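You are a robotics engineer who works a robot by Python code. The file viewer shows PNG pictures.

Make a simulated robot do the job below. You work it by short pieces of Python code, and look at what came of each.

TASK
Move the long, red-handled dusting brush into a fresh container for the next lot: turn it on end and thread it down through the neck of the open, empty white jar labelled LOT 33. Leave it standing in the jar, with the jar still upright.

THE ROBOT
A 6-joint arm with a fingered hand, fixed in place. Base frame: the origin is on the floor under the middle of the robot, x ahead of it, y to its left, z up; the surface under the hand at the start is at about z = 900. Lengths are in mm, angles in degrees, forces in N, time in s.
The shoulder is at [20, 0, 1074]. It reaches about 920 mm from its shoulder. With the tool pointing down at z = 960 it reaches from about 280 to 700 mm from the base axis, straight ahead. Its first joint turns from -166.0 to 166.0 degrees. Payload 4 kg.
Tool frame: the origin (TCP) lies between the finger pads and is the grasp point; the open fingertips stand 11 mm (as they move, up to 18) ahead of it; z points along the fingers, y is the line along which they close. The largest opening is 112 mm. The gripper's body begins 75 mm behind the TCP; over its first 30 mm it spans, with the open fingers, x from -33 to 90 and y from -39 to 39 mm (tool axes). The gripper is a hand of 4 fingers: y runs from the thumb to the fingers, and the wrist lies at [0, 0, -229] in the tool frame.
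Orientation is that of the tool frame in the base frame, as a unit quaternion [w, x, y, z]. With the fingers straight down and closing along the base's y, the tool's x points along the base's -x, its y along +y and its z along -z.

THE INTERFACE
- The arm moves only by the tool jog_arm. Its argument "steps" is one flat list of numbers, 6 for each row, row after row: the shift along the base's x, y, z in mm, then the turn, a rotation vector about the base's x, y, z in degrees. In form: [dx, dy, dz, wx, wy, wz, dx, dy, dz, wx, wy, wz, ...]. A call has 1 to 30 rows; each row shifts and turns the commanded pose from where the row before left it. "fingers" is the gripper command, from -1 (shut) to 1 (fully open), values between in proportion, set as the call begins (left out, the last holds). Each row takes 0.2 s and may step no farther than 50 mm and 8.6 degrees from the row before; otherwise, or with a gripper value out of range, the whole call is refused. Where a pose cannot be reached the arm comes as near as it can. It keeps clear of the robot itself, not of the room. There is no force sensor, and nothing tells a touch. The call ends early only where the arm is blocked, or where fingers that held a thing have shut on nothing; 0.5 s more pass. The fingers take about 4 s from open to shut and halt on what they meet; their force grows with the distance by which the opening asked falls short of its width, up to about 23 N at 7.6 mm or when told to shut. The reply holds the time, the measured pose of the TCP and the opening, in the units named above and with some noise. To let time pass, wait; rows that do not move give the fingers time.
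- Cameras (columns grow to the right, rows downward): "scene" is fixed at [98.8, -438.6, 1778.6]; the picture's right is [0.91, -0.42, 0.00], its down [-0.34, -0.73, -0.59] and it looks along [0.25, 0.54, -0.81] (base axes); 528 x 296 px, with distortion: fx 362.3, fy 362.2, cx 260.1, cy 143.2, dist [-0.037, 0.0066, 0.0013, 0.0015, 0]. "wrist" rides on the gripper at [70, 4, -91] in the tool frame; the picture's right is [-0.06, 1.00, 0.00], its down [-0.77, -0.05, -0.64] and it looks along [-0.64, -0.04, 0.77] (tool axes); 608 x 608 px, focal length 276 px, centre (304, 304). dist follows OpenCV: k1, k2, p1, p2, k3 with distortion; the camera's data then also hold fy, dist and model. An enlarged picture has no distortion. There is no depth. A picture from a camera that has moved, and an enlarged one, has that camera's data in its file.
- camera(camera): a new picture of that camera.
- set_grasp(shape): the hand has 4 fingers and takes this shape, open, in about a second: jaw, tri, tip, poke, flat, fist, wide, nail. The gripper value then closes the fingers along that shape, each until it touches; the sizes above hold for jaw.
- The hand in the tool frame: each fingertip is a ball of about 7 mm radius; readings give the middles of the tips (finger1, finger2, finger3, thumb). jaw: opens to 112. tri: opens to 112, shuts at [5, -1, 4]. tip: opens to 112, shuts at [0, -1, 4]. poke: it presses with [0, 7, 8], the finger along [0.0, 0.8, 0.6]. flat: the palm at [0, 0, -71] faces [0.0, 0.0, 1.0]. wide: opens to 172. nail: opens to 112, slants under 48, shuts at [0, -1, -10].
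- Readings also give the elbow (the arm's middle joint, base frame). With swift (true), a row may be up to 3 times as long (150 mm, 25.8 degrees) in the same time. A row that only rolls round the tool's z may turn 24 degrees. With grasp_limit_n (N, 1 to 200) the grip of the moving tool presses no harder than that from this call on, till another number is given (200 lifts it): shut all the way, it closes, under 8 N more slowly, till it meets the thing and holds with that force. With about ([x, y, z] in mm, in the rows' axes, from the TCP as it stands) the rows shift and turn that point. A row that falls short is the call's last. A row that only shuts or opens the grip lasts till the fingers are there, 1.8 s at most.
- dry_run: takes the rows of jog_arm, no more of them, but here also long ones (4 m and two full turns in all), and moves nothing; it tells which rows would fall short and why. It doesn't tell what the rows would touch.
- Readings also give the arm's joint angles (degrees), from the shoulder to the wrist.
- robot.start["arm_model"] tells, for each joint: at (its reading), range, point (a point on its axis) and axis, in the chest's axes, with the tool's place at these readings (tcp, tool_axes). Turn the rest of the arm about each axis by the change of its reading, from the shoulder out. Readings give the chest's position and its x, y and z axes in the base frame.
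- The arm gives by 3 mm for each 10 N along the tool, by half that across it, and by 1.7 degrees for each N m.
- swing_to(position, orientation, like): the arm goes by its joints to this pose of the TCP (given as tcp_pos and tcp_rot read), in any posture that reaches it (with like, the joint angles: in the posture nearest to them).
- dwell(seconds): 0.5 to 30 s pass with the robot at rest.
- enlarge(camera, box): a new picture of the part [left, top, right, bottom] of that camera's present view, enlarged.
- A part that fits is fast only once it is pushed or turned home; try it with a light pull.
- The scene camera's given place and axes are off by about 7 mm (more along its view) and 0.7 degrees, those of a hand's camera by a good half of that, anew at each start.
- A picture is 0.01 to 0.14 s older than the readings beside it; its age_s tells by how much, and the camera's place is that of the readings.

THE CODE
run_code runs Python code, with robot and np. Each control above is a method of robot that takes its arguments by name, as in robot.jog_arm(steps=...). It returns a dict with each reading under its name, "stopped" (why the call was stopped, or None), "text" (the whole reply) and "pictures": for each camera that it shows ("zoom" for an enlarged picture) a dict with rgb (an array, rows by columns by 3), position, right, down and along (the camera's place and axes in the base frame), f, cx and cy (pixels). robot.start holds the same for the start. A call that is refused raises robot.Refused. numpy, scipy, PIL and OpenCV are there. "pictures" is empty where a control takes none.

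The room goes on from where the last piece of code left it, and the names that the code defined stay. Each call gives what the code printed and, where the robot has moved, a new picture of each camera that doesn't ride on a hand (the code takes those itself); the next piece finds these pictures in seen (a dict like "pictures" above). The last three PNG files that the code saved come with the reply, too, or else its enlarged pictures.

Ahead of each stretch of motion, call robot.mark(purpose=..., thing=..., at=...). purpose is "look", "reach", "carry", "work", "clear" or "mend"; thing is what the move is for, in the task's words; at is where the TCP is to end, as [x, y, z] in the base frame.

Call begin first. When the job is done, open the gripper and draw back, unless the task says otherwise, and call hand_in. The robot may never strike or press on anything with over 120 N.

Request:
begin()

```text
The code runs in /workdir/runs/start0.
time: 0.0
tcp_pos: [313.7, 89.3, 1282.9]
tcp_rot: [0.0, 0.001, 1.0, 0.001]
opening: 112.1
shape: jaw
fingertips: [[18.1, 62.3, 5.5], [0.2, 61.8, 5.1], [-19.2, 61.6, 5.0], [-0.3, -64.8, 2.4]]
joint angles: [-16.8, -4.3, 0.0, 92.5, -0.9, 91.9, -72.3]
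elbow: [30.4, 1.7, 1462.4]
chest position: [-0.8, -0.2, 1074.7]
chest axes: [[1.0, 0.0, 0.0], [0.0, 1.0, 0.0], [0.0, 0.0, 1.0]]
at 0 s; pictures: scene
```

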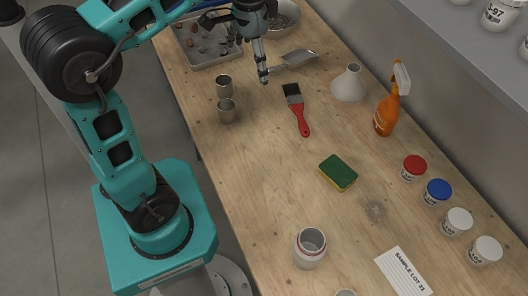

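```python
print(robot.start.keys())
for k,v in robot.start.items():
    if k not in('pictures',): print(k, v)
p=robot.start['pictures']['scene']
print({k:v for k,v in p.items() if k!='rgb'})
from PIL import Image
Image.fromarray(p['rgb']).resize((1584,888),Image.LANCZOS).save('s0.png')
r=robot.camera(camera='wrist')
w=r['pictures']['wrist']
print({k:v for k,v in w.items() if k!='rgb'})
Image.fromarray(w['rgb']).resize((1216,1216),Image.LANCZOS).save('w0.png')
```

```text
dict_keys(['stopped', 'text', 'time', 'tcp_pos', 'tcp_rot', 'opening', 'shape', 'fingertips', 'joint angles', 'elbow', 'chest position', 'chest axes', 'pictures', 'arm_model'])
stopped None
text time: 0.0
tcp_pos: [313.7, 89.3, 1282.9]
tcp_rot: [0.0, 0.001, 1.0, 0.001]
opening: 112.1
shape: jaw
fingertips: [[18.1, 62.3, 5.5], [0.2, 61.8, 5.1], [-19.2, 61.6, 5.0], [-0.3, -64.8, 2.4]]
joint angles: [-16.8, -4.3, 0.0, 92.5, -0.9, 91.9, -72.3]
elbow: [30.4, 1.7, 1462.4]
chest position: [-0.8, -0.2, 1074.7]
chest axes: [[1.0, 0.0, 0.0], [0.0, 1.0, 0.0], [0.0, 0.0, 1.0]]
time 0.0
tcp_pos [313.7, 89.3, 1282.9]
tcp_rot [0.0, 0.001, 1.0, 0.001]
opening 112.1
shape jaw
fingertips [[18.1, 62.3, 5.5], [0.2, 61.8, 5.1], [-19.2, 61.6, 5.0], [-0.3, -64.8, 2.4]]
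joint angles [-16.8, -4.3, 0.0, 92.5, -0.9, 91.9, -72.3]
elbow [30.4, 1.7, 1462.4]
chest position [-0.8, -0.2, 1074.7]
chest axes [[1.0, 0.0, 0.0], [0.0, 1.0, 0.0], [0.0, 0.0, 1.0]]
arm_model {'at': [-16.78, -4.33, 0.0, 92.47, -0.91, 91.85, -72.31], 'range': [[-164.0, 164.0], [-84.0, 118.0], [0.0, 0.0], [2.0, 147.0], [-84.0, 84.0], [-115.0, 115.0], [-172.0, 172.0]], 'point': [[20.0, 0.0, -164.7], [20.0, 0.0, 0.0], [11.6, -2.5, 116.2], [27.5, 2.3, 390.2], [240.6, 66.5, 434.7], [314.5, 90.1, 437.2], [314.5, 90.1, 367.2]], 'axis': [[0.0, 0.0, -1.0], [-0.2888, 0.9574, 0.0], [0.0, 0.0, 0.0], [-0.2888, 0.9574, 0.0], [0.0311, 0.0094, -0.9995], [-0.3039, 0.9527, -0.0005], [0.0002, -0.0005, -1.0]], 'slides': [False, False, False, False, False, False, False], 'tcp': [314.6, 90.0, 208.5], 'tool_axes': [[-1.0, 0.0, -0.0002], [0.0, 1.0, -0.0005], [0.0002, -0.0005, -1.0]]}
{'position': array([  98.8, -438.6, 1778.6]), 'right': array([ 0.909 , -0.4167,  0.    ]), 'down': array([-0.3368, -0.7349, -0.5887]), 'along': array([ 0.2453,  0.5351, -0.8084]), 'f': 362.3, 'cx': 260.1, 'cy': 143.2, 'fy': 362.2, 'dist': array([-0.037 ,  0.0066,  0.0013,  0.0015,  0.    ]), 'model': 'radial', 'age_s': 0.06}
{'position': array([ 243.3,   94.2, 1374.3]), 'right': array([0.0628, 0.9981, 0.0014]), 'down': array([ 0.7659, -0.0491,  0.6412]), 'along': array([ 0.64  , -0.0393, -0.7674]), 'f': 276.3, 'cx': 304.0, 'cy': 304.0, 'age_s': 0.036}
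at 0 s; pictures: s0.png, w0.png
```

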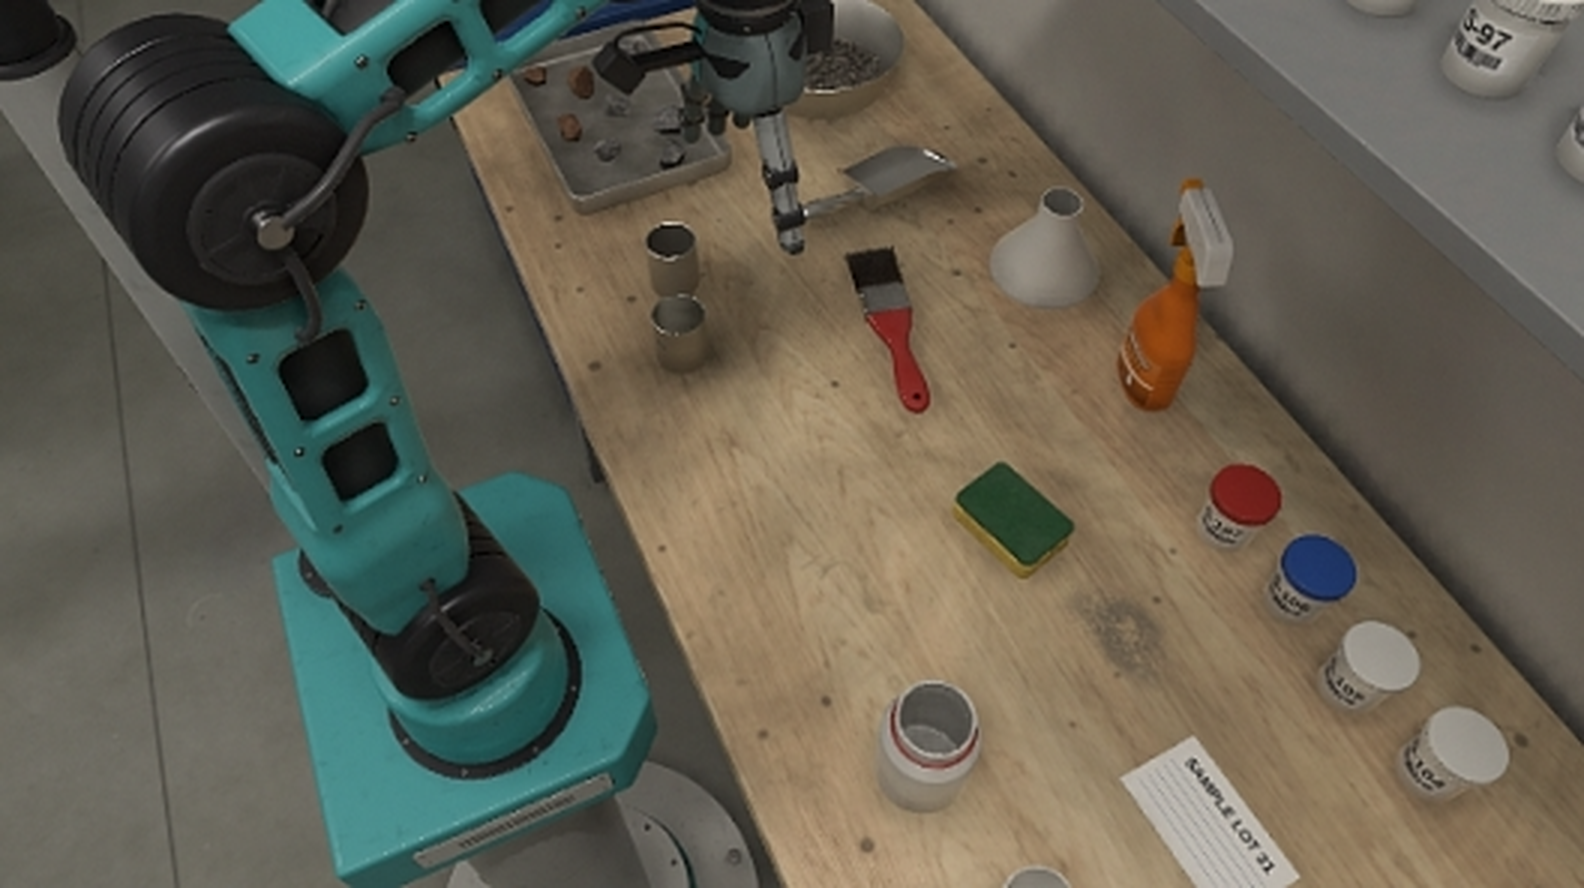

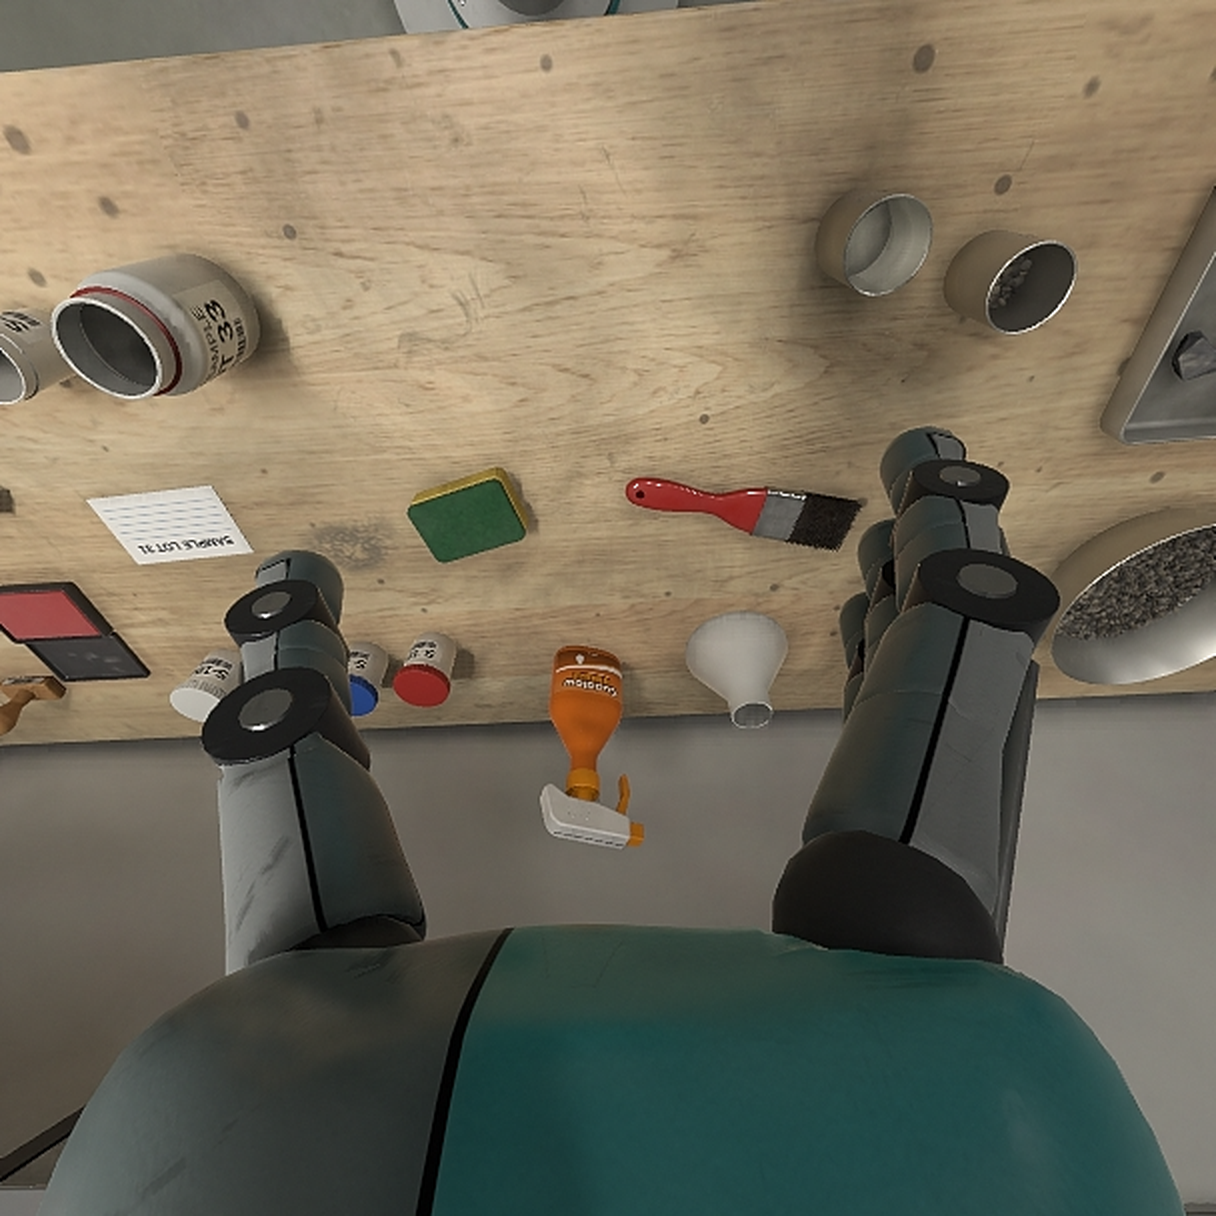

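```python
Z={}
def zoom(cam,box,name):
    r=robot.enlarge(camera=cam,box=box)
    z=r['pictures']['zoom']; Z[name]=z
    Image.fromarray(z['rgb']).save(name+'.png')
    print(name,z['rgb'].shape,{k:v for k,v in z.items() if k!='rgb'})
    return z
zoom('scene',[260,75,332,147],'sb')
zoom('scene',[275,215,345,285],'sj')
zoom('wrist',[305,195,440,330],'wb')
```

```text
sb (296, 528, 3) {'position': array([  98.8, -438.6, 1778.6]), 'right': array([ 0.909 , -0.4167,  0.    ]), 'down': array([-0.3368, -0.7349, -0.5887]), 'along': array([ 0.2453,  0.5351, -0.8084]), 'f': 1485.8, 'cx': 116.4, 'cy': 280.6, 'age_s': 0.06}
sj (296, 528, 3) {'position': array([  98.8, -438.6, 1778.6]), 'right': array([ 0.909 , -0.4167,  0.    ]), 'down': array([-0.3368, -0.7349, -0.5887]), 'along': array([ 0.2453,  0.5351, -0.8084]), 'f': 1518.2, 'cx': 53.9, 'cy': -301.3, 'age_s': 0.06}
wb (608, 608, 3) {'position': array([ 243.3,   94.2, 1374.3]), 'right': array([0.0628, 0.9981, 0.0014]), 'down': array([ 0.7659, -0.0491,  0.6412]), 'along': array([ 0.64  , -0.0393, -0.7674]), 'f': 1244.6, 'cx': -4.5, 'cy': 490.9, 'age_s': 0.036}
at 0 s; pictures: sb.png, sj.png, wb.png
```

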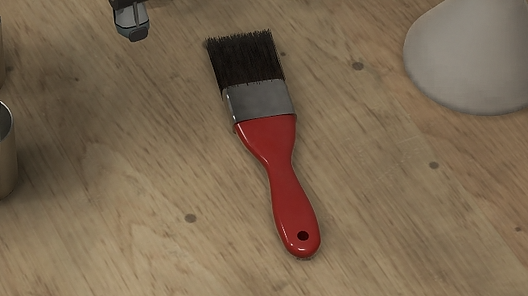

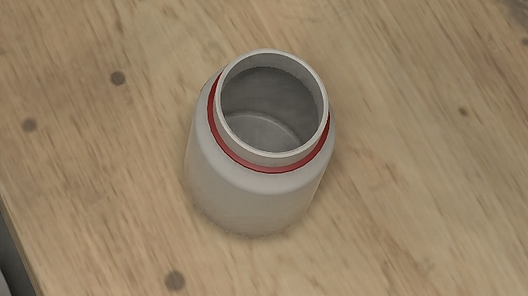

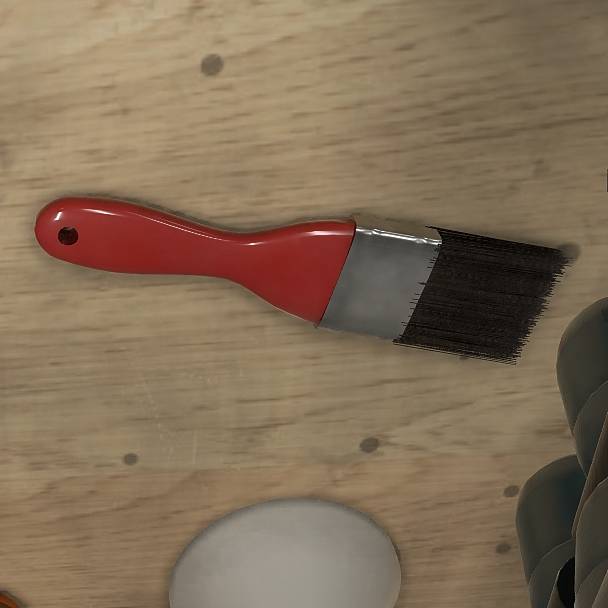

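```python
zoom('wrist',[15,100,140,225],'wj')
zoom('wrist',[0,130,80,210],'wj2')
zoom('scene',[320,266,370,296],'sj2')
```

```text
wj (608, 608, 3) {'position': array([ 243.3,   94.2, 1374.3]), 'right': array([0.0628, 0.9981, 0.0014]), 'down': array([ 0.7659, -0.0491,  0.6412]), 'along': array([ 0.64  , -0.0393, -0.7674]), 'f': 1344.1, 'cx': 1405.7, 'cy': 992.3, 'age_s': 0.036}
wj2 (608, 608, 3) {'position': array([ 243.3,   94.2, 1374.3]), 'right': array([0.0628, 0.9981, 0.0014]), 'down': array([ 0.7659, -0.0491,  0.6412]), 'along': array([ 0.64  , -0.0393, -0.7674]), 'f': 2100.2, 'cx': 2310.4, 'cy': 1322.4, 'age_s': 0.036}
sj2 (296, 528, 3) {'position': array([  98.8, -438.6, 1778.6]), 'right': array([ 0.909 , -0.4167,  0.    ]), 'down': array([-0.3368, -0.7349, -0.5887]), 'along': array([ 0.2453,  0.5351, -0.8084]), 'f': 3502.9, 'cx': -560.9, 'cy': -1191.5, 'age_s': 0.06}
at 0 s; pictures: wj.png, wj2.png, sj2.png
```

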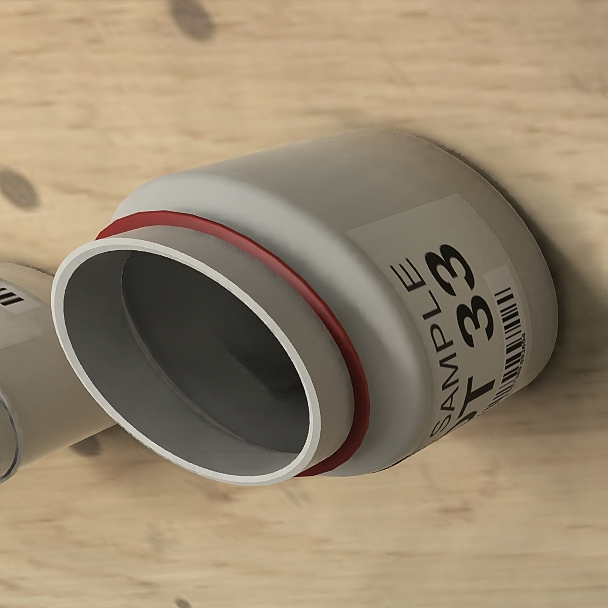

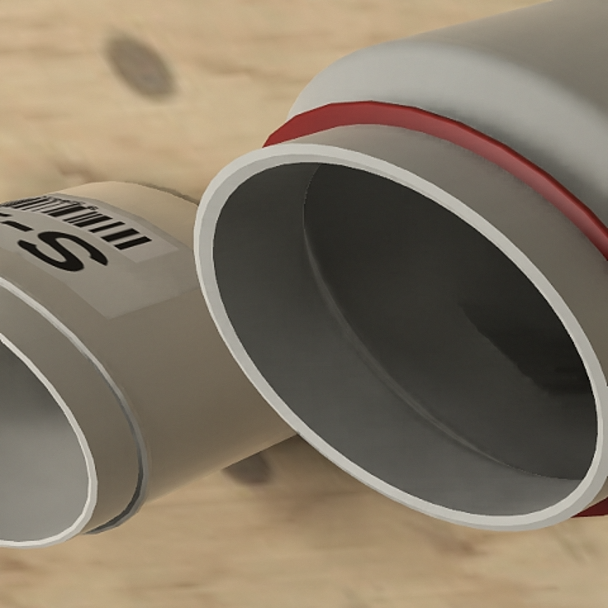

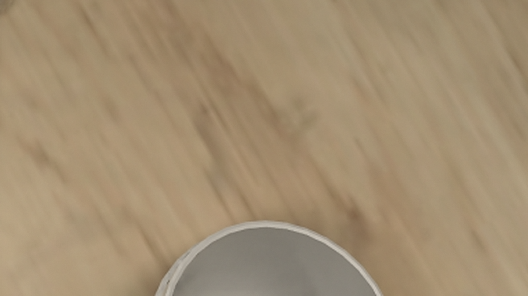

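```python
import cv2
from scipy.spatial.transform import Rotation as Rot
from scipy.optimize import least_squares
def ray(p,u,v):
    if 'dist' in p and p['dist'] is not None:
        K=np.array([[p['f'],0,p['cx']],[0,p.get('fy',p['f']),p['cy']],[0,0,1]])
        x,y=cv2.undistortPoints(np.array([[[u,v]]],float),K,np.array(p['dist'])).ravel()
    else:
        x=(u-p['cx'])/p['f']; y=(v-p['cy'])/p['f']
    d=np.array(p['right'])*x+np.array(p['down'])*y+np.array(p['along'])
    return np.array(p['position'],float), d/np.linalg.norm(d)
def onz(p,u,v,z):
    o,d=ray(p,u,v); return o+d*(z-o[2])/d[2]
def proj(p,X):
    X=np.atleast_2d(X)-np.array(p['position'])
    c=np.stack([X@p['right'],X@p['down'],X@p['along']],1)
    if 'dist' in p:
        K=np.array([[p['f'],0,p['cx']],[0,p.get('fy',p['f']),p['cy']],[0,0,1]])
        return cv2.projectPoints(c,np.zeros(3),np.zeros(3),K,np.array(p['dist']))[0].reshape(-1,2)
    return np.stack([c[:,0]/c[:,2]*p['f']+p['cx'],c[:,1]/c[:,2]*p['f']+p['cy']],1)
def tri(*obs):
    A=np.zeros((3,3));b=np.zeros(3);R=[]
    for p,u,v in obs:
        o,d=ray(p,u,v);M=np.eye(3)-np.outer(d,d);A+=M;b+=M@o;R.append((o,M))
    X=np.linalg.solve(A,b)
    return X.round(1),[round(float(np.linalg.norm(M@(X-o))),1) for o,M in R]
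np.set_printoptions(suppress=True,precision=2)
sb,sj,wb,wj=Z['sb'],Z['sj'],Z['wb'],Z['wj']
print('hole',tri((sb,303,235),(wb,67,235)))
print('knot1',tri((sb,190,218),(wb,211,65)))
print('knot2',tri((sb,434,165),(wb,130,459)))
print('knot3',tri((sb,358,66),(wb,369,444)))
print('knot4',tri((sj,118,78),(wj,192,15)))
print('knot5',tri((sj,175,281),(wj,18,189)))
print('ferr a',tri((sb,235,122),(wb,355,222)))
print('ferr b',tri((sb,296,114),(wb,318,325)))
print('bristle a',tri((sb,205,39),(wb,573,252)))
print('bristle b',tri((sb,270,31),(wb,515,362)))
S0=robot.start['pictures']['scene']
W0=w
# jar rim
print('rim centre',tri((sj,272,104),(wj,187,361)))
```

```text
hole (array([495.5, 109.1, 918.7]), [5.2, 5.2])
knot1 (array([431.7, 165.4, 909.1]), [4.7, 4.7])
knot2 (array([629.9, 138.1, 899.4]), [5.3, 5.3])
knot3 (array([630.3, 255.1, 897.5]), [6.0, 6.0])
knot4 (array([ 254.7, -170.9, 1013.9]), [3.8, 3.8])
knot5 (array([ 265.6, -267.2,  969.5]), [19.0, 19.0])
ferr a (array([498.8, 226.5, 919.4]), [7.1, 7.1])
ferr b (array([549.9, 218.4, 913.6]), [6.1, 6.1])
bristle a (array([522. , 322.2, 912.5]), [6.8, 6.8])
bristle b (array([577.5, 310.7, 909.4]), [5.8, 5.8])
rim centre (array([ 322. , -217.5, 1013.5]), [3.3, 3.3])
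at 0 s; pictures: none, as the robot has not moved
```

```python
def ortho(p,x0,x1,y0,y1,z,s=1.0):
    xs=np.arange(x1,x0,-1/s); ys=np.arange(y1,y0,-1/s)
    X,Y=np.meshgrid(xs,ys,indexing='ij')
    P=np.stack([X.ravel(),Y.ravel(),np.full(X.size,z)],1)
    uv=proj(p,P).astype(np.float32)
    return cv2.remap(p['rgb'],uv[:,0].reshape(X.shape),uv[:,1].reshape(X.shape),cv2.INTER_CUBIC)
a=ortho(S0,150,800,-500,500,900); b=ortho(W0,150,800,-500,500,900)
Image.fromarray(np.vstack([a,b])).save('o.png')
```

```text
at 0 s; pictures: o.png
```

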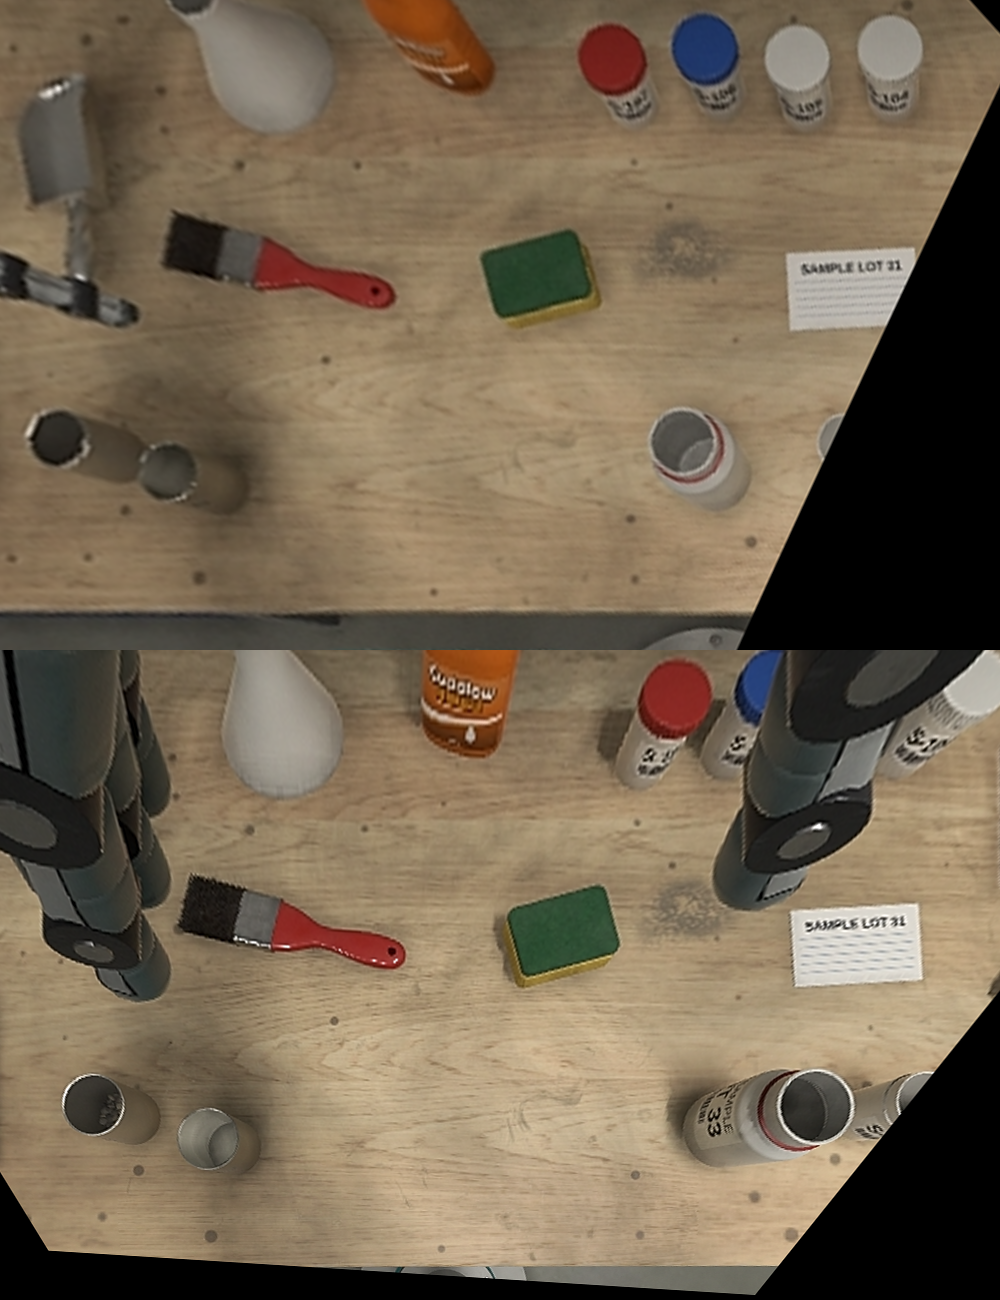

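```python
am=robot.start['arm_model']
CH=np.array([0,0,1074.5])
at=np.array(am['at']);rng=np.array(am['range']);pts=np.array(am['point']);axs=np.array(am['axis'])
def fk(q,allp=False):
    R=np.eye(3);t=np.zeros(3);P=[]
    for i in range(7):
        P.append(R@pts[i]+t+CH)
        if i==2: continue
        a=axs[i]/np.linalg.norm(axs[i])
        Ri=Rot.from_rotvec(a*np.radians(q[i]-at[i])).as_matrix()
        t=R@(pts[i]-Ri@pts[i])+t; R=R@Ri
    p=R@np.array(am['tcp'])+t+CH; T=R@np.array(am['tool_axes']).T
    return (p,T,P) if allp else (p,T)
idx=[0,1,3,4,5,6]
def ik(p,T,q0):
    def f(x):
        q=np.zeros(7);q[idx]=x;pp,TT=fk(q)
        return np.r_[pp-p,Rot.from_matrix(TT@T.T).as_rotvec()*300]
    x0=np.clip(np.array(q0)[idx],rng[idx,0]+.01,rng[idx,1]-.01)
    s=least_squares(f,x0,bounds=(rng[idx,0],rng[idx,1]))
    q=np.zeros(7);q[idx]=s.x
    return q,np.linalg.norm(s.fun)
def ikall(p,T,n=14):
    rs=np.random.RandomState(0);sol=[]
    for k in range(n):
        q,e=ik(p,T,rs.uniform(rng[:,0],rng[:,1])*[.5,1,1,1,1,1,1])
        if e<1 and not any(np.abs(q-s).max()<2 for s in sol): sol.append(q)
    return sol
for up in (1,-1):
  for yaw in range(-180,180,30):
    z=np.array([np.cos(np.radians(yaw)),np.sin(np.radians(yaw)),0]);x=np.array([0,0,up]);T=np.stack([x,np.cross(z,x),z],1)
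    print(up,yaw,[[s.round(0).tolist() for s in ikall(np.array([322,-217,h]),T,8)] for h in (1050,1180)])
```

```text
1 -180 [[], []]
1 -150 [[], []]
1 -120 [[], []]
1 -90 [[], []]
1 -60 [[], []]
1 -30 [[], []]
1 0 [[], []]
1 30 [[], []]
1 60 [[], []]
1 90 [[], []]
1 120 [[], []]
1 150 [[], []]
-1 -180 [[], []]
-1 -150 [[], []]
-1 -120 [[], []]
-1 -90 [[], []]
-1 -60 [[], []]
-1 -30 [[], []]
-1 0 [[], []]
-1 30 [[], []]
-1 60 [[], []]
-1 90 [[], []]
-1 120 [[], []]
-1 150 [[], []]
at 0 s; pictures: none, as the robot has not moved
```

```python
pairs=[((326,359),(334,1021)),((240,166),(249,830)),((358,165),(364,828)),((125,510),(138,1170)),((199,577),(211,1236)),((88,557),(102,1216)),((433,592),(441,1248)),((630,518),(635,1175)),((635,579),(640,1235)),((751,541),(755,1197)),((669,206),(672,865)),((634,162),(637,822)),((736,340),(738,997))]
def o2w(u,v): return np.array([800-(v%650),500-u,900.])
tiles=[];KN=[]
def knot(cam,P0,X,half):
    uv=proj(P0,X)[0]
    H,Wd=P0['rgb'].shape[:2]
    box=[int(round(uv[0]-half)),int(round(uv[1]-half)),int(round(uv[0]+half)),int(round(uv[1]+half))]
    box=[max(box[0],0),max(box[1],0),min(box[2],Wd),min(box[3],H)]
    z=robot.enlarge(camera=cam,box=box)['pictures']['zoom']
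    s=4;o=ortho(z,X[0]-14,X[0]+14,X[1]-14,X[1]+14,900,s)
    g=cv2.GaussianBlur(o[...,0].astype(np.float32),(0,0),2)
    c=g[36:76,36:76];j,i=np.unravel_index(c.argmin(),c.shape);j+=36;i+=36
    m=(g<(g[j,i]+np.median(g))/2).astype(np.uint8)
    n,l,st,ce=cv2.connectedComponentsWithStats(m);cu,cv=ce[l[j,i]]
    Xn=np.array([X[0]+14-cv/s,X[1]+14-cu/s,900])
    o=o.copy();cv2.circle(o,(int(cu),int(cv)),2,(255,0,0),-1)
    return Xn,o[:112,:112]
for a_,b_ in pairs:
    Xa,ta=knot('scene',S0,o2w(*a_),25);Xb,tb=knot('wrist',W0,o2w(*b_),50)
    KN.append((Xa,Xb));tiles.append(np.vstack([ta,tb]));print(Xa,Xb,Xb-Xa)
Image.fromarray(np.hstack(tiles)).save('kn.png')
zoom('scene',[215,0,295,95],'sh')
```

```text
[440.6  172.97 900.  ] [430.41 166.77 900.  ] [-10.19  -6.2    0.  ]
[635.33 258.66 900.  ] [621.5  251.74 900.  ] [-13.83  -6.92   0.  ]
[635.35 141.52 900.  ] [622.79 136.65 900.  ] [-12.56  -4.87   0.  ]
[290.53 373.05 900.  ] [280.58 362.51 900.  ] [ -9.95 -10.54   0.  ]
[223.18 299.07 900.  ] [214.74 289.78 900.  ] [-8.44 -9.29  0.  ]
[243.76 410.11 900.  ] [234.22 398.83 900.  ] [ -9.53 -11.28   0.  ]
[208.73  65.32 900.  ] [202.12  59.52 900.  ] [-6.61 -5.79  0.  ]
[ 281.75 -131.41  900.  ] [ 275.95 -134.44  900.  ] [-5.8  -3.03  0.  ]
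[ 221.41 -135.79  900.  ] [ 216.   -139.22  900.  ] [-5.41 -3.43  0.  ]
[ 258.82 -251.52  900.  ] [ 253.85 -253.85  900.  ] [-4.97 -2.33  0.  ]
[ 594.46 -170.2   900.  ] [ 586.16 -171.17  900.  ] [-8.31 -0.97  0.  ]
[ 638.15 -134.95  900.  ] [ 628.9  -136.13  900.  ] [-9.25 -1.19  0.  ]
[ 460.28 -236.16  900.  ] [ 453.73 -237.53  900.  ] [-6.55 -1.37  0.  ]
sh (296, 528, 3) {'position': array([  98.8, -438.6, 1778.6]), 'right': array([ 0.91, -0.42,  0.  ]), 'down': array([-0.34, -0.73, -0.59]), 'along': array([ 0.25,  0.54, -0.81]), 'f': 1115.7, 'cx': 280.0, 'cy': 444.8, 'age_s': 0.06}
at 0 s; pictures: kn.png, sh.png
```

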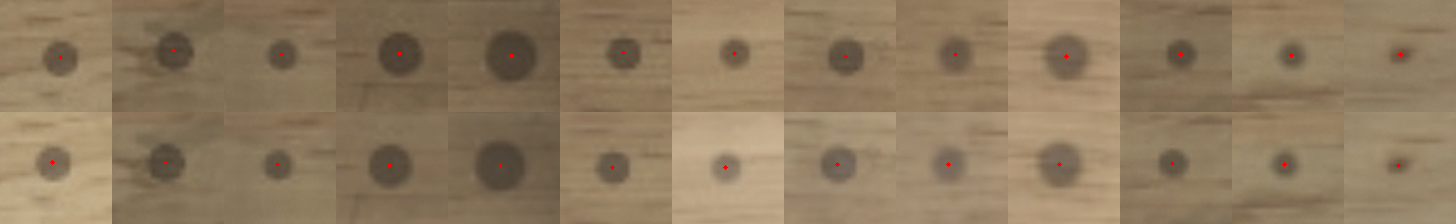

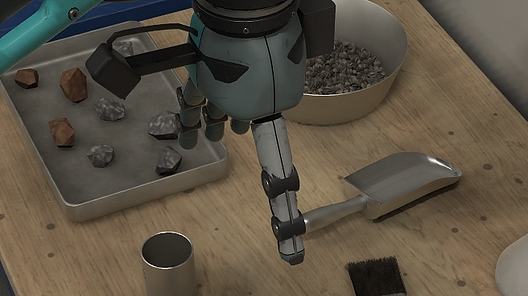

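```python
print(fk(at)[0])
def Tof(yaw,tilt,up=1):
    y=np.radians(yaw);t=np.radians(tilt)
    z=np.array([np.cos(y)*np.cos(t),np.sin(y)*np.cos(t),-np.sin(t)])
    x=up*np.array([np.cos(y)*np.sin(t),np.sin(y)*np.sin(t),np.cos(t)])
    return np.stack([x,np.cross(z,x),z],1)
import time
t0=time.time()
def fmt(sols): return [np.delete(s.round(0).astype(int),2).tolist() for s in sols]
for tilt in (15,30,45):
  for yaw in range(-180,180,30):
    T=Tof(yaw,tilt)
    print(tilt,yaw,[fmt(ikall(np.array([322,-217,h]),T,4)) for h in (1050,1180)])
  print(time.time()-t0)
```

```text
[ 314.6   90.  1283. ]
15 -180 [[], []]
15 -150 [[], []]
15 -120 [[[-7, 45, 118, 84, 39, 170]], []]
15 -90 [[], [[-16, 18, 136, 83, 20, 157]]]
15 -60 [[], []]
15 -30 [[], []]
15 0 [[], []]
15 30 [[[84, 40, 135, -76, 24, -1]], []]
15 60 [[], []]
15 90 [[], []]
15 120 [[], []]
15 150 [[], []]
2.095630168914795
30 -180 [[], []]
30 -150 [[], []]
30 -120 [[[-4, 35, 119, 72, 41, 170]], []]
30 -90 [[], [[-11, 9, 128, 73, 27, 145]]]
30 -60 [[], [[-4, -8, 144, 52, 4, 131]]]
30 -30 [[], [[50, -17, 147, -17, -8, 77]]]
30 0 [[], [[81, -1, 139, -62, 13, 41]]]
30 30 [[[79, 29, 133, -65, 25, 7]], [[80, 16, 120, -80, 34, 36]]]
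30 60 [[[72, 40, 109, -79, 49, 14]], []]
30 90 [[], []]
30 120 [[], []]
30 150 [[[35, 46, 81, -12, 113, -82]], []]
4.14672589302063
45 -180 [[], []]
45 -150 [[[8, 36, 100, 73, 63, 170]], []]
45 -120 [[[2, 26, 119, 58, 43, 170]], []]
45 -90 [[[-1, 16, 137, 49, 19, 160]], [[-2, 4, 121, 62, 37, 135]]]
45 -60 [[], [[8, -10, 133, 37, 21, 117]]]
45 -30 [[], [[44, -15, 135, -10, 16, 83]]]
45 0 [[[69, 9, 146, -41, 4, 32]], [[70, -5, 129, -48, 27, 54]]]
45 30 [[[72, 20, 130, -52, 29, 15]], [[74, 10, 114, -70, 43, 42]]]
45 60 [[[68, 30, 112, -63, 51, 9]], []]
45 90 [[[61, 41, 92, -84, 70, 15]], []]
45 120 [[], []]
45 150 [[[39, 40, 86, -36, 101, -61]], []]
5.978783845901489
at 0 s; pictures: none, as the robot has not moved
```

```python
def corr(p,d):
    q=dict(p);R=Rot.from_rotvec(np.radians(d[3:6])).as_matrix()
    q['position']=np.array(p['position'])+d[:3]
    for k in('right','down','along'): q[k]=R@np.array(p[k])
    return q
uvS=np.array([proj(S0,a_)[0] for a_,b_ in KN]);uvW=np.array([proj(W0,b_)[0] for a_,b_ in KN])
def res(x):
    S=corr(S0,x[:6]);Wc=corr(W0,x[6:12]);r=[]
    for s_,w_ in zip(uvS,uvW):
        r+=list((onz(S,*s_,x[12])-onz(Wc,*w_,x[12]))[:2]/0.4)
    return np.r_[r,x[:3]/5,x[3:6]/0.45,x[6:9]/2.6,x[9:12]/0.25,(x[12]-900)/3]
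s=least_squares(res,np.r_[np.zeros(12),900]);cal=s.x
print(cal,np.abs(s.fun[:26]).max()*0.4)
print(np.sqrt(np.diag(np.linalg.inv(s.jac.T@s.jac))))
cS=lambda p:corr(p,cal[:6]);cW=lambda p:corr(p,cal[6:12])
for n,a_,b_ in [('hole',(303,235),(67,235)),('fa',(235,122),(355,222)),('fb',(296,114),(318,325)),('ba',(205,39),(573,252)),('bb',(270,31),(515,362))]:
    print(n,tri((cS(sb),*a_),(cW(wb),*b_)))
print('rim',tri((cS(sj),272,104),(cW(wj),187,361)))
sb2=zoom('scene',[270,80,325,138],'sb2')
wb2=zoom('wrist',[310,195,412,297],'wb2')
wb3=zoom('wrist',[335,205,437,307],'wb3')
sj3=zoom('scene',[285,222,335,272],'sj3')
Image.fromarray(sj3['rgb']).resize((1584,888),Image.LANCZOS).save('a.png')
Image.fromarray(sb2['rgb'][:,130:400]).resize((1080,1184),Image.LANCZOS).save('b.png')
Image.fromarray(wb['rgb'][150:400]).resize((1824,750),Image.LANCZOS).save('c.png')
```

```text
[ -0.94   2.01  -1.46  -0.38   0.17   0.31   0.25  -0.54   1.24   0.09
  -0.01  -0.06 898.87] 0.14677374199300175
[2.91 3.32 3.49 0.09 0.07 0.21 2.36 2.4  1.97 0.07 0.09 0.21 2.6 ]
hole (array([493.8, 108.7, 913.6]), [0.4, 0.4])
fa (array([497.6, 227.4, 912.6]), [1.7, 1.7])
fb (array([547.2, 217.7, 910.1]), [0.6, 0.6])
ba (array([520.1, 323. , 906.6]), [0.7, 0.7])
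bb (array([572.8, 308.5, 908.4]), [0.3, 0.3])
rim (array([ 320.1, -219.7, 1010.8]), [0.7, 0.7])
sb2 (296, 528, 3) {'position': array([  98.8, -438.6, 1778.6]), 'right': array([ 0.91, -0.42,  0.  ]), 'down': array([-0.34, -0.73, -0.59]), 'along': array([ 0.25,  0.54, -0.81]), 'f': 1844.2, 'cx': 73.1, 'cy': 322.7, 'age_s': 0.06}
wb2 (608, 608, 3) {'position': array([ 243.3,   94.2, 1374.3]), 'right': array([0.06, 1.  , 0.  ]), 'down': array([ 0.77, -0.05,  0.64]), 'along': array([ 0.64, -0.04, -0.77]), 'f': 1647.2, 'cx': -35.8, 'cy': 649.7, 'age_s': 0.036}
wb3 (608, 608, 3) {'position': array([ 243.3,   94.2, 1374.3]), 'right': array([0.06, 1.  , 0.  ]), 'down': array([ 0.77, -0.05,  0.64]), 'along': array([ 0.64, -0.04, -0.77]), 'f': 1647.2, 'cx': -184.8, 'cy': 590.1, 'age_s': 0.036}
sj3 (296, 528, 3) {'position': array([  98.8, -438.6, 1778.6]), 'right': array([ 0.91, -0.42,  0.  ]), 'down': array([-0.34, -0.73, -0.59]), 'along': array([ 0.25,  0.54, -0.81]), 'f': 2125.5, 'cx': -29.6, 'cy': -463.0, 'age_s': 0.06}
at 0 s; pictures: a.png, b.png, c.png
```

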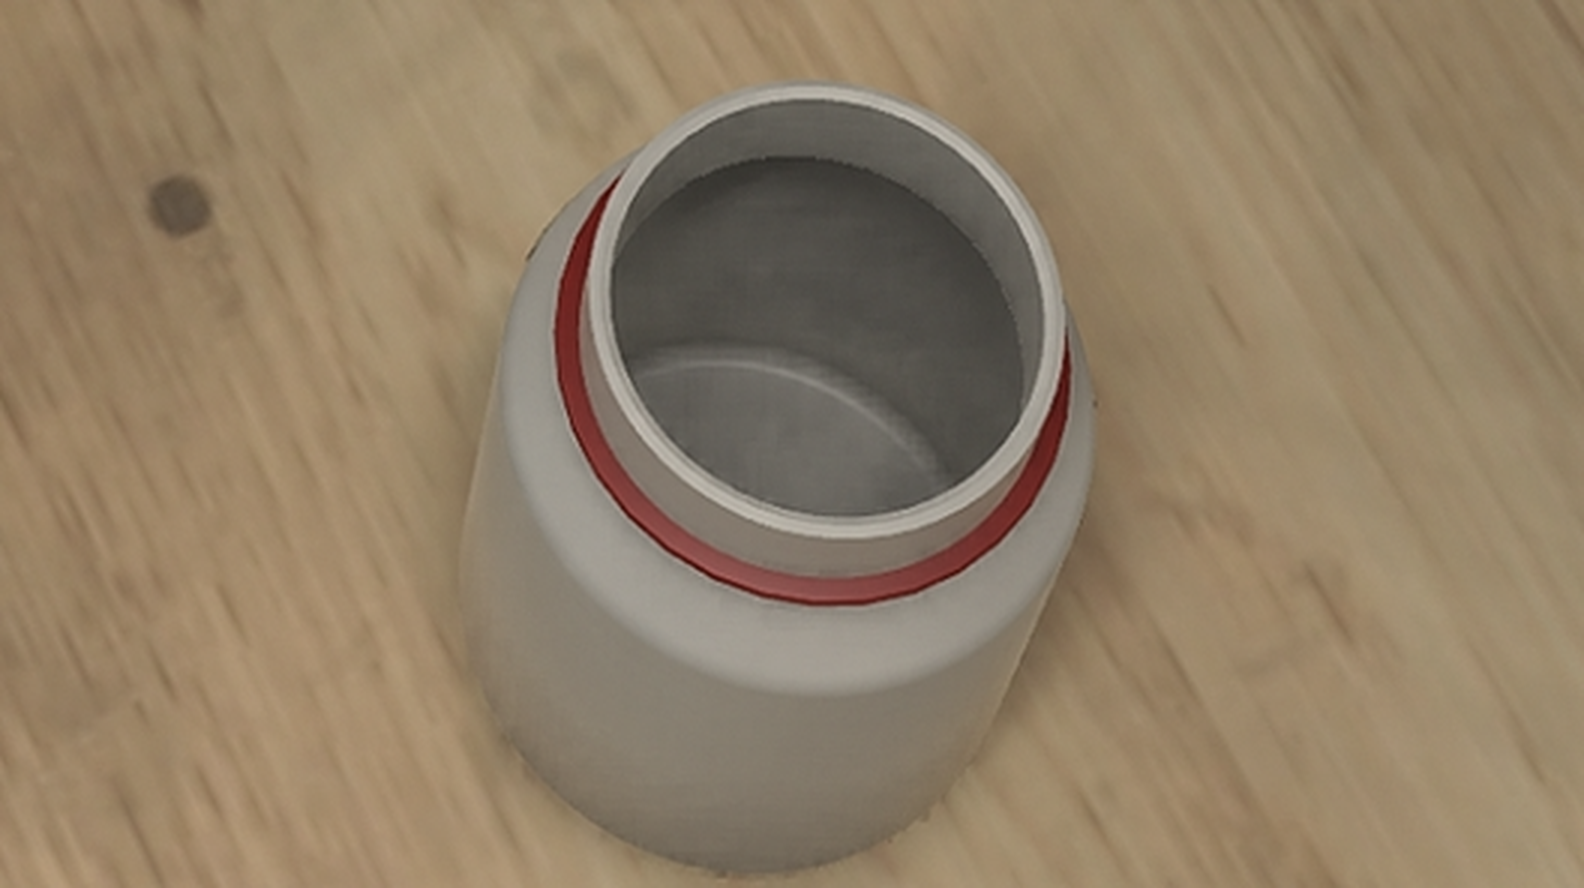

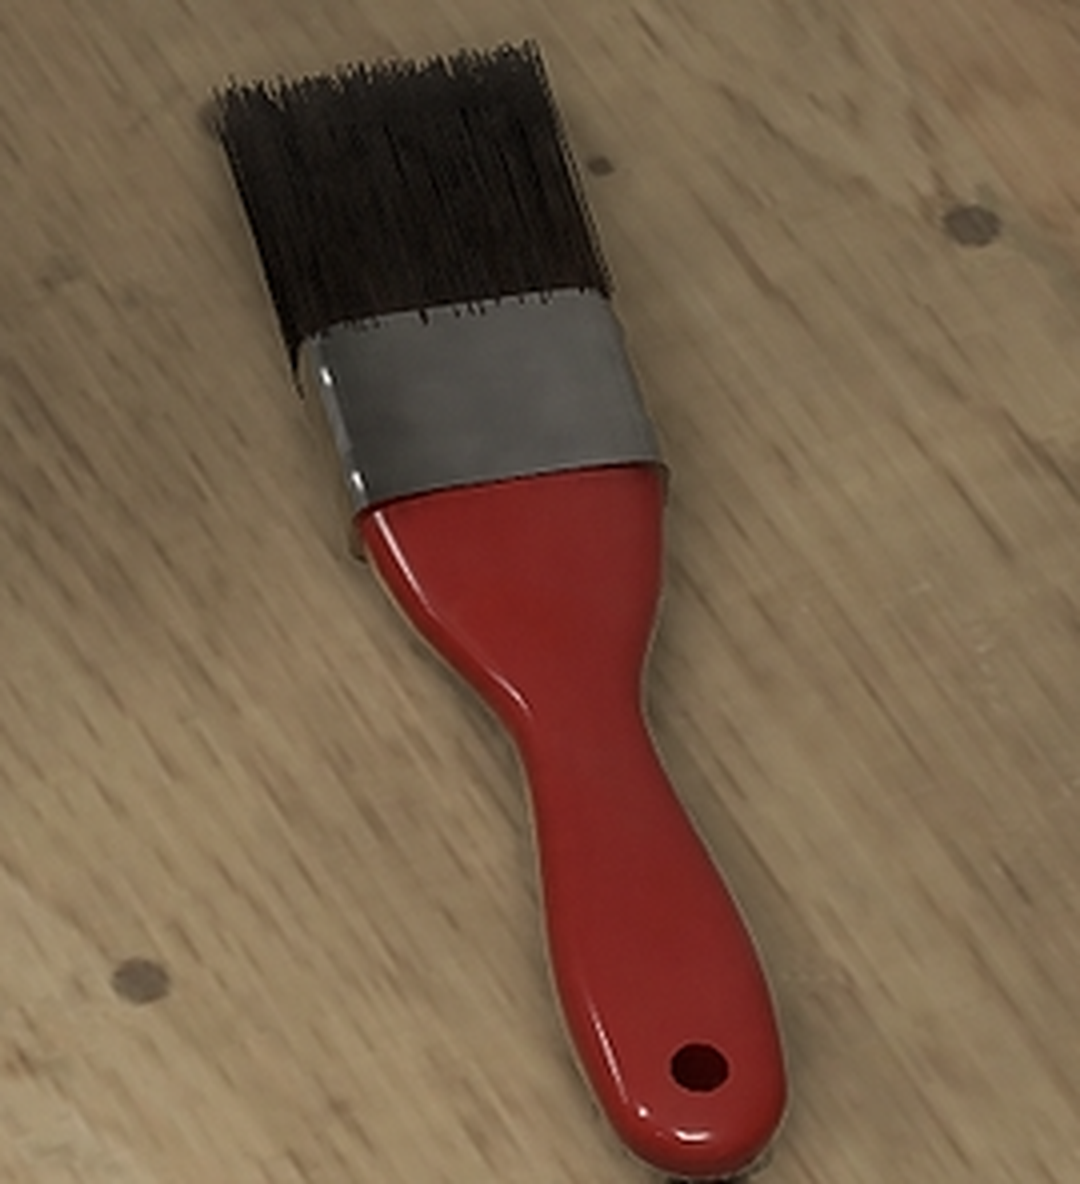

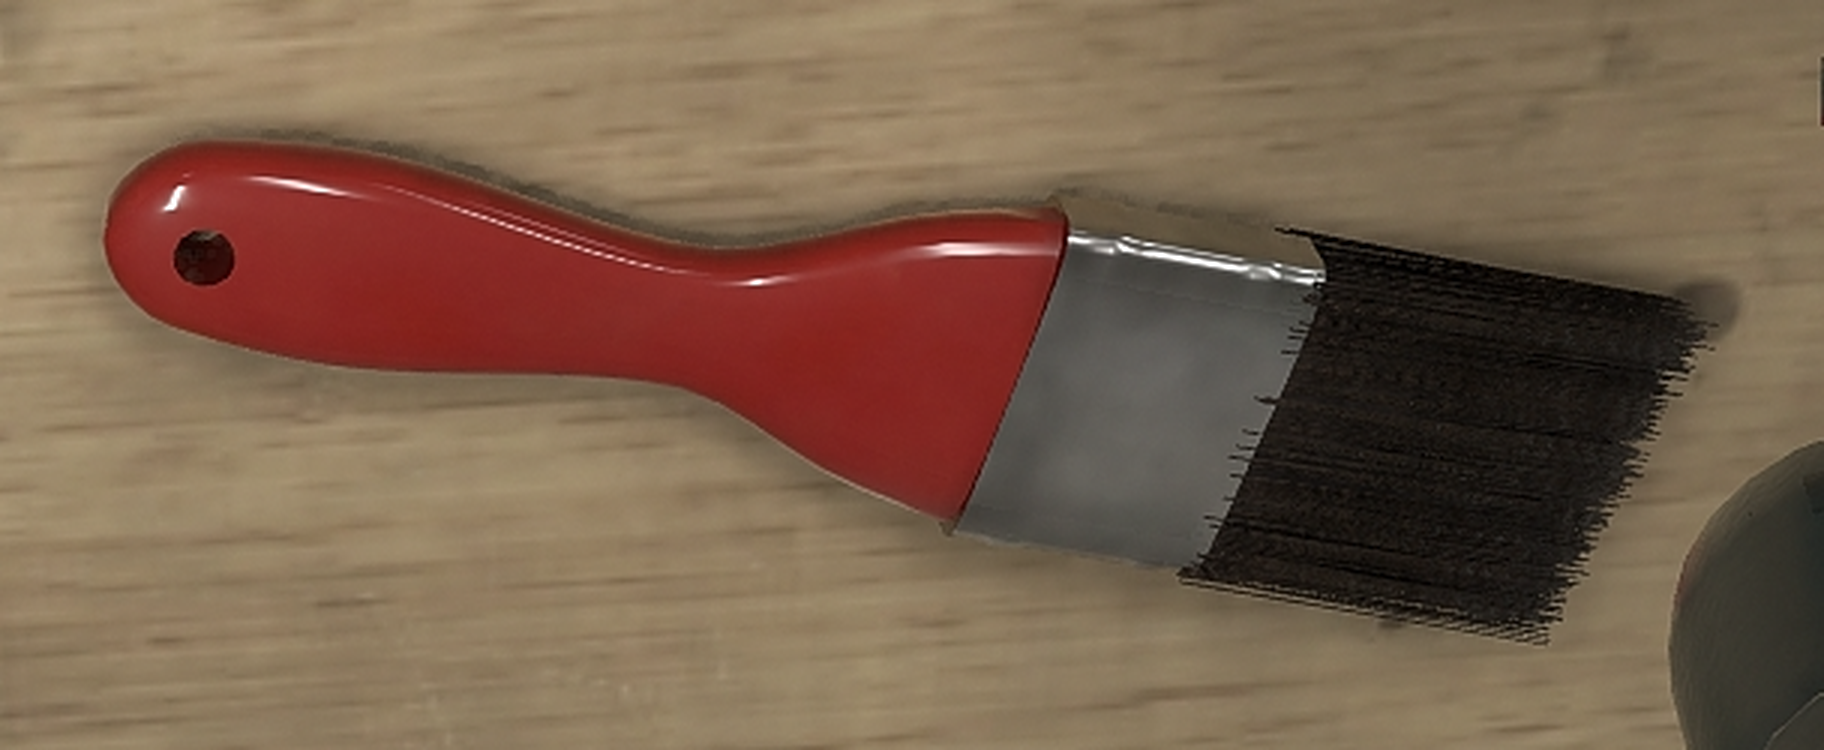

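```python
ptsS=np.array([(820,100),(611,285),(1044,325),(835,516),(680,142),(980,170),(985,452),(670,445)])/3
ptsW=np.array([(64,302),(118,250),(309,418),(250,476),(215,282),(130,420)])
def f(x):
    r=[np.linalg.norm(onz(cS(sj3),*p_,x[2])[:2]-x[:2])-x[3] for p_ in ptsS]
    r+=[np.linalg.norm(onz(cW(wj),*p_,x[2])[:2]-x[:2])-x[3] for p_ in ptsW]
    return r
s=least_squares(f,[320,-220,1010,27]);JAR=s.x;print('jar',JAR,s.fun)
B=lambda u,v:(cS(sb2),130+u/4,v/4); C=lambda u,v:(cW(wb),u/3,150+v/3)
print('hole',tri(B(699,1067),C(204,257)))
print('mark',tri(B(424,322),C(1258,399)))
for n,(u,v),z in [('tip',(104,232),907),('f near top',(1068,222),911),('f near bot',(1058,197),902),('f far',(950,535),912),('f2 near',(1324,262),911),('f2 far',(1185,570),912),('b near',(1700,320),908),('b far',(1548,642),908)]:
    print(n,onz(*C(u,v),z))
for n,(u,v),z in [('tip',(712,1180),905),('f near',(354,518),911),('f far',(667,468),911),('f2 near',(298,350),911),('f2 far',(610,298),911),('b near',(215,95),908),('b far',(540,45),908)]:
    print(n,onz(*B(u,v),z))
a=ortho(cS(sb),460,600,80,340,908,5);b=ortho(cW(wb),460,600,80,340,908,5)
Image.fromarray(np.vstack([a,b])).save('o.png')
```

```text
jar [ 320.82 -218.69 1012.01   26.69] [-0.1  -0.25  0.38  0.1  -0.04  0.47 -0.6   0.51  0.26  0.14 -0.13  0.17
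 -0.32 -0.61]
hole (array([494.5, 109.1, 912.5]), [0.1, 0.1])
mark (array([525.2, 257. , 914.6]), [0.1, 0.1])
tip [492.54  95.47 907.  ]
f near top [497.58 227.94 911.  ]
f near bot [498.51 228.68 902.  ]
f far [546.92 216.58 912.  ]
f2 near [506.1  264.16 911.  ]
f2 far [555.29 251.71 912.  ]
b near [520.52 319.82 908.  ]
b far [574.57 309.51 908.  ]
tip [489.73  94.63 905.  ]
f near [497.75 227.3  911.  ]
f far [547.29 216.39 911.  ]
f2 near [505.76 262.69 911.  ]
f2 far [556.3  252.22 911.  ]
b near [520.25 321.39 908.  ]
b far [574.2  309.61 908.  ]
at 0 s; pictures: o.png
```

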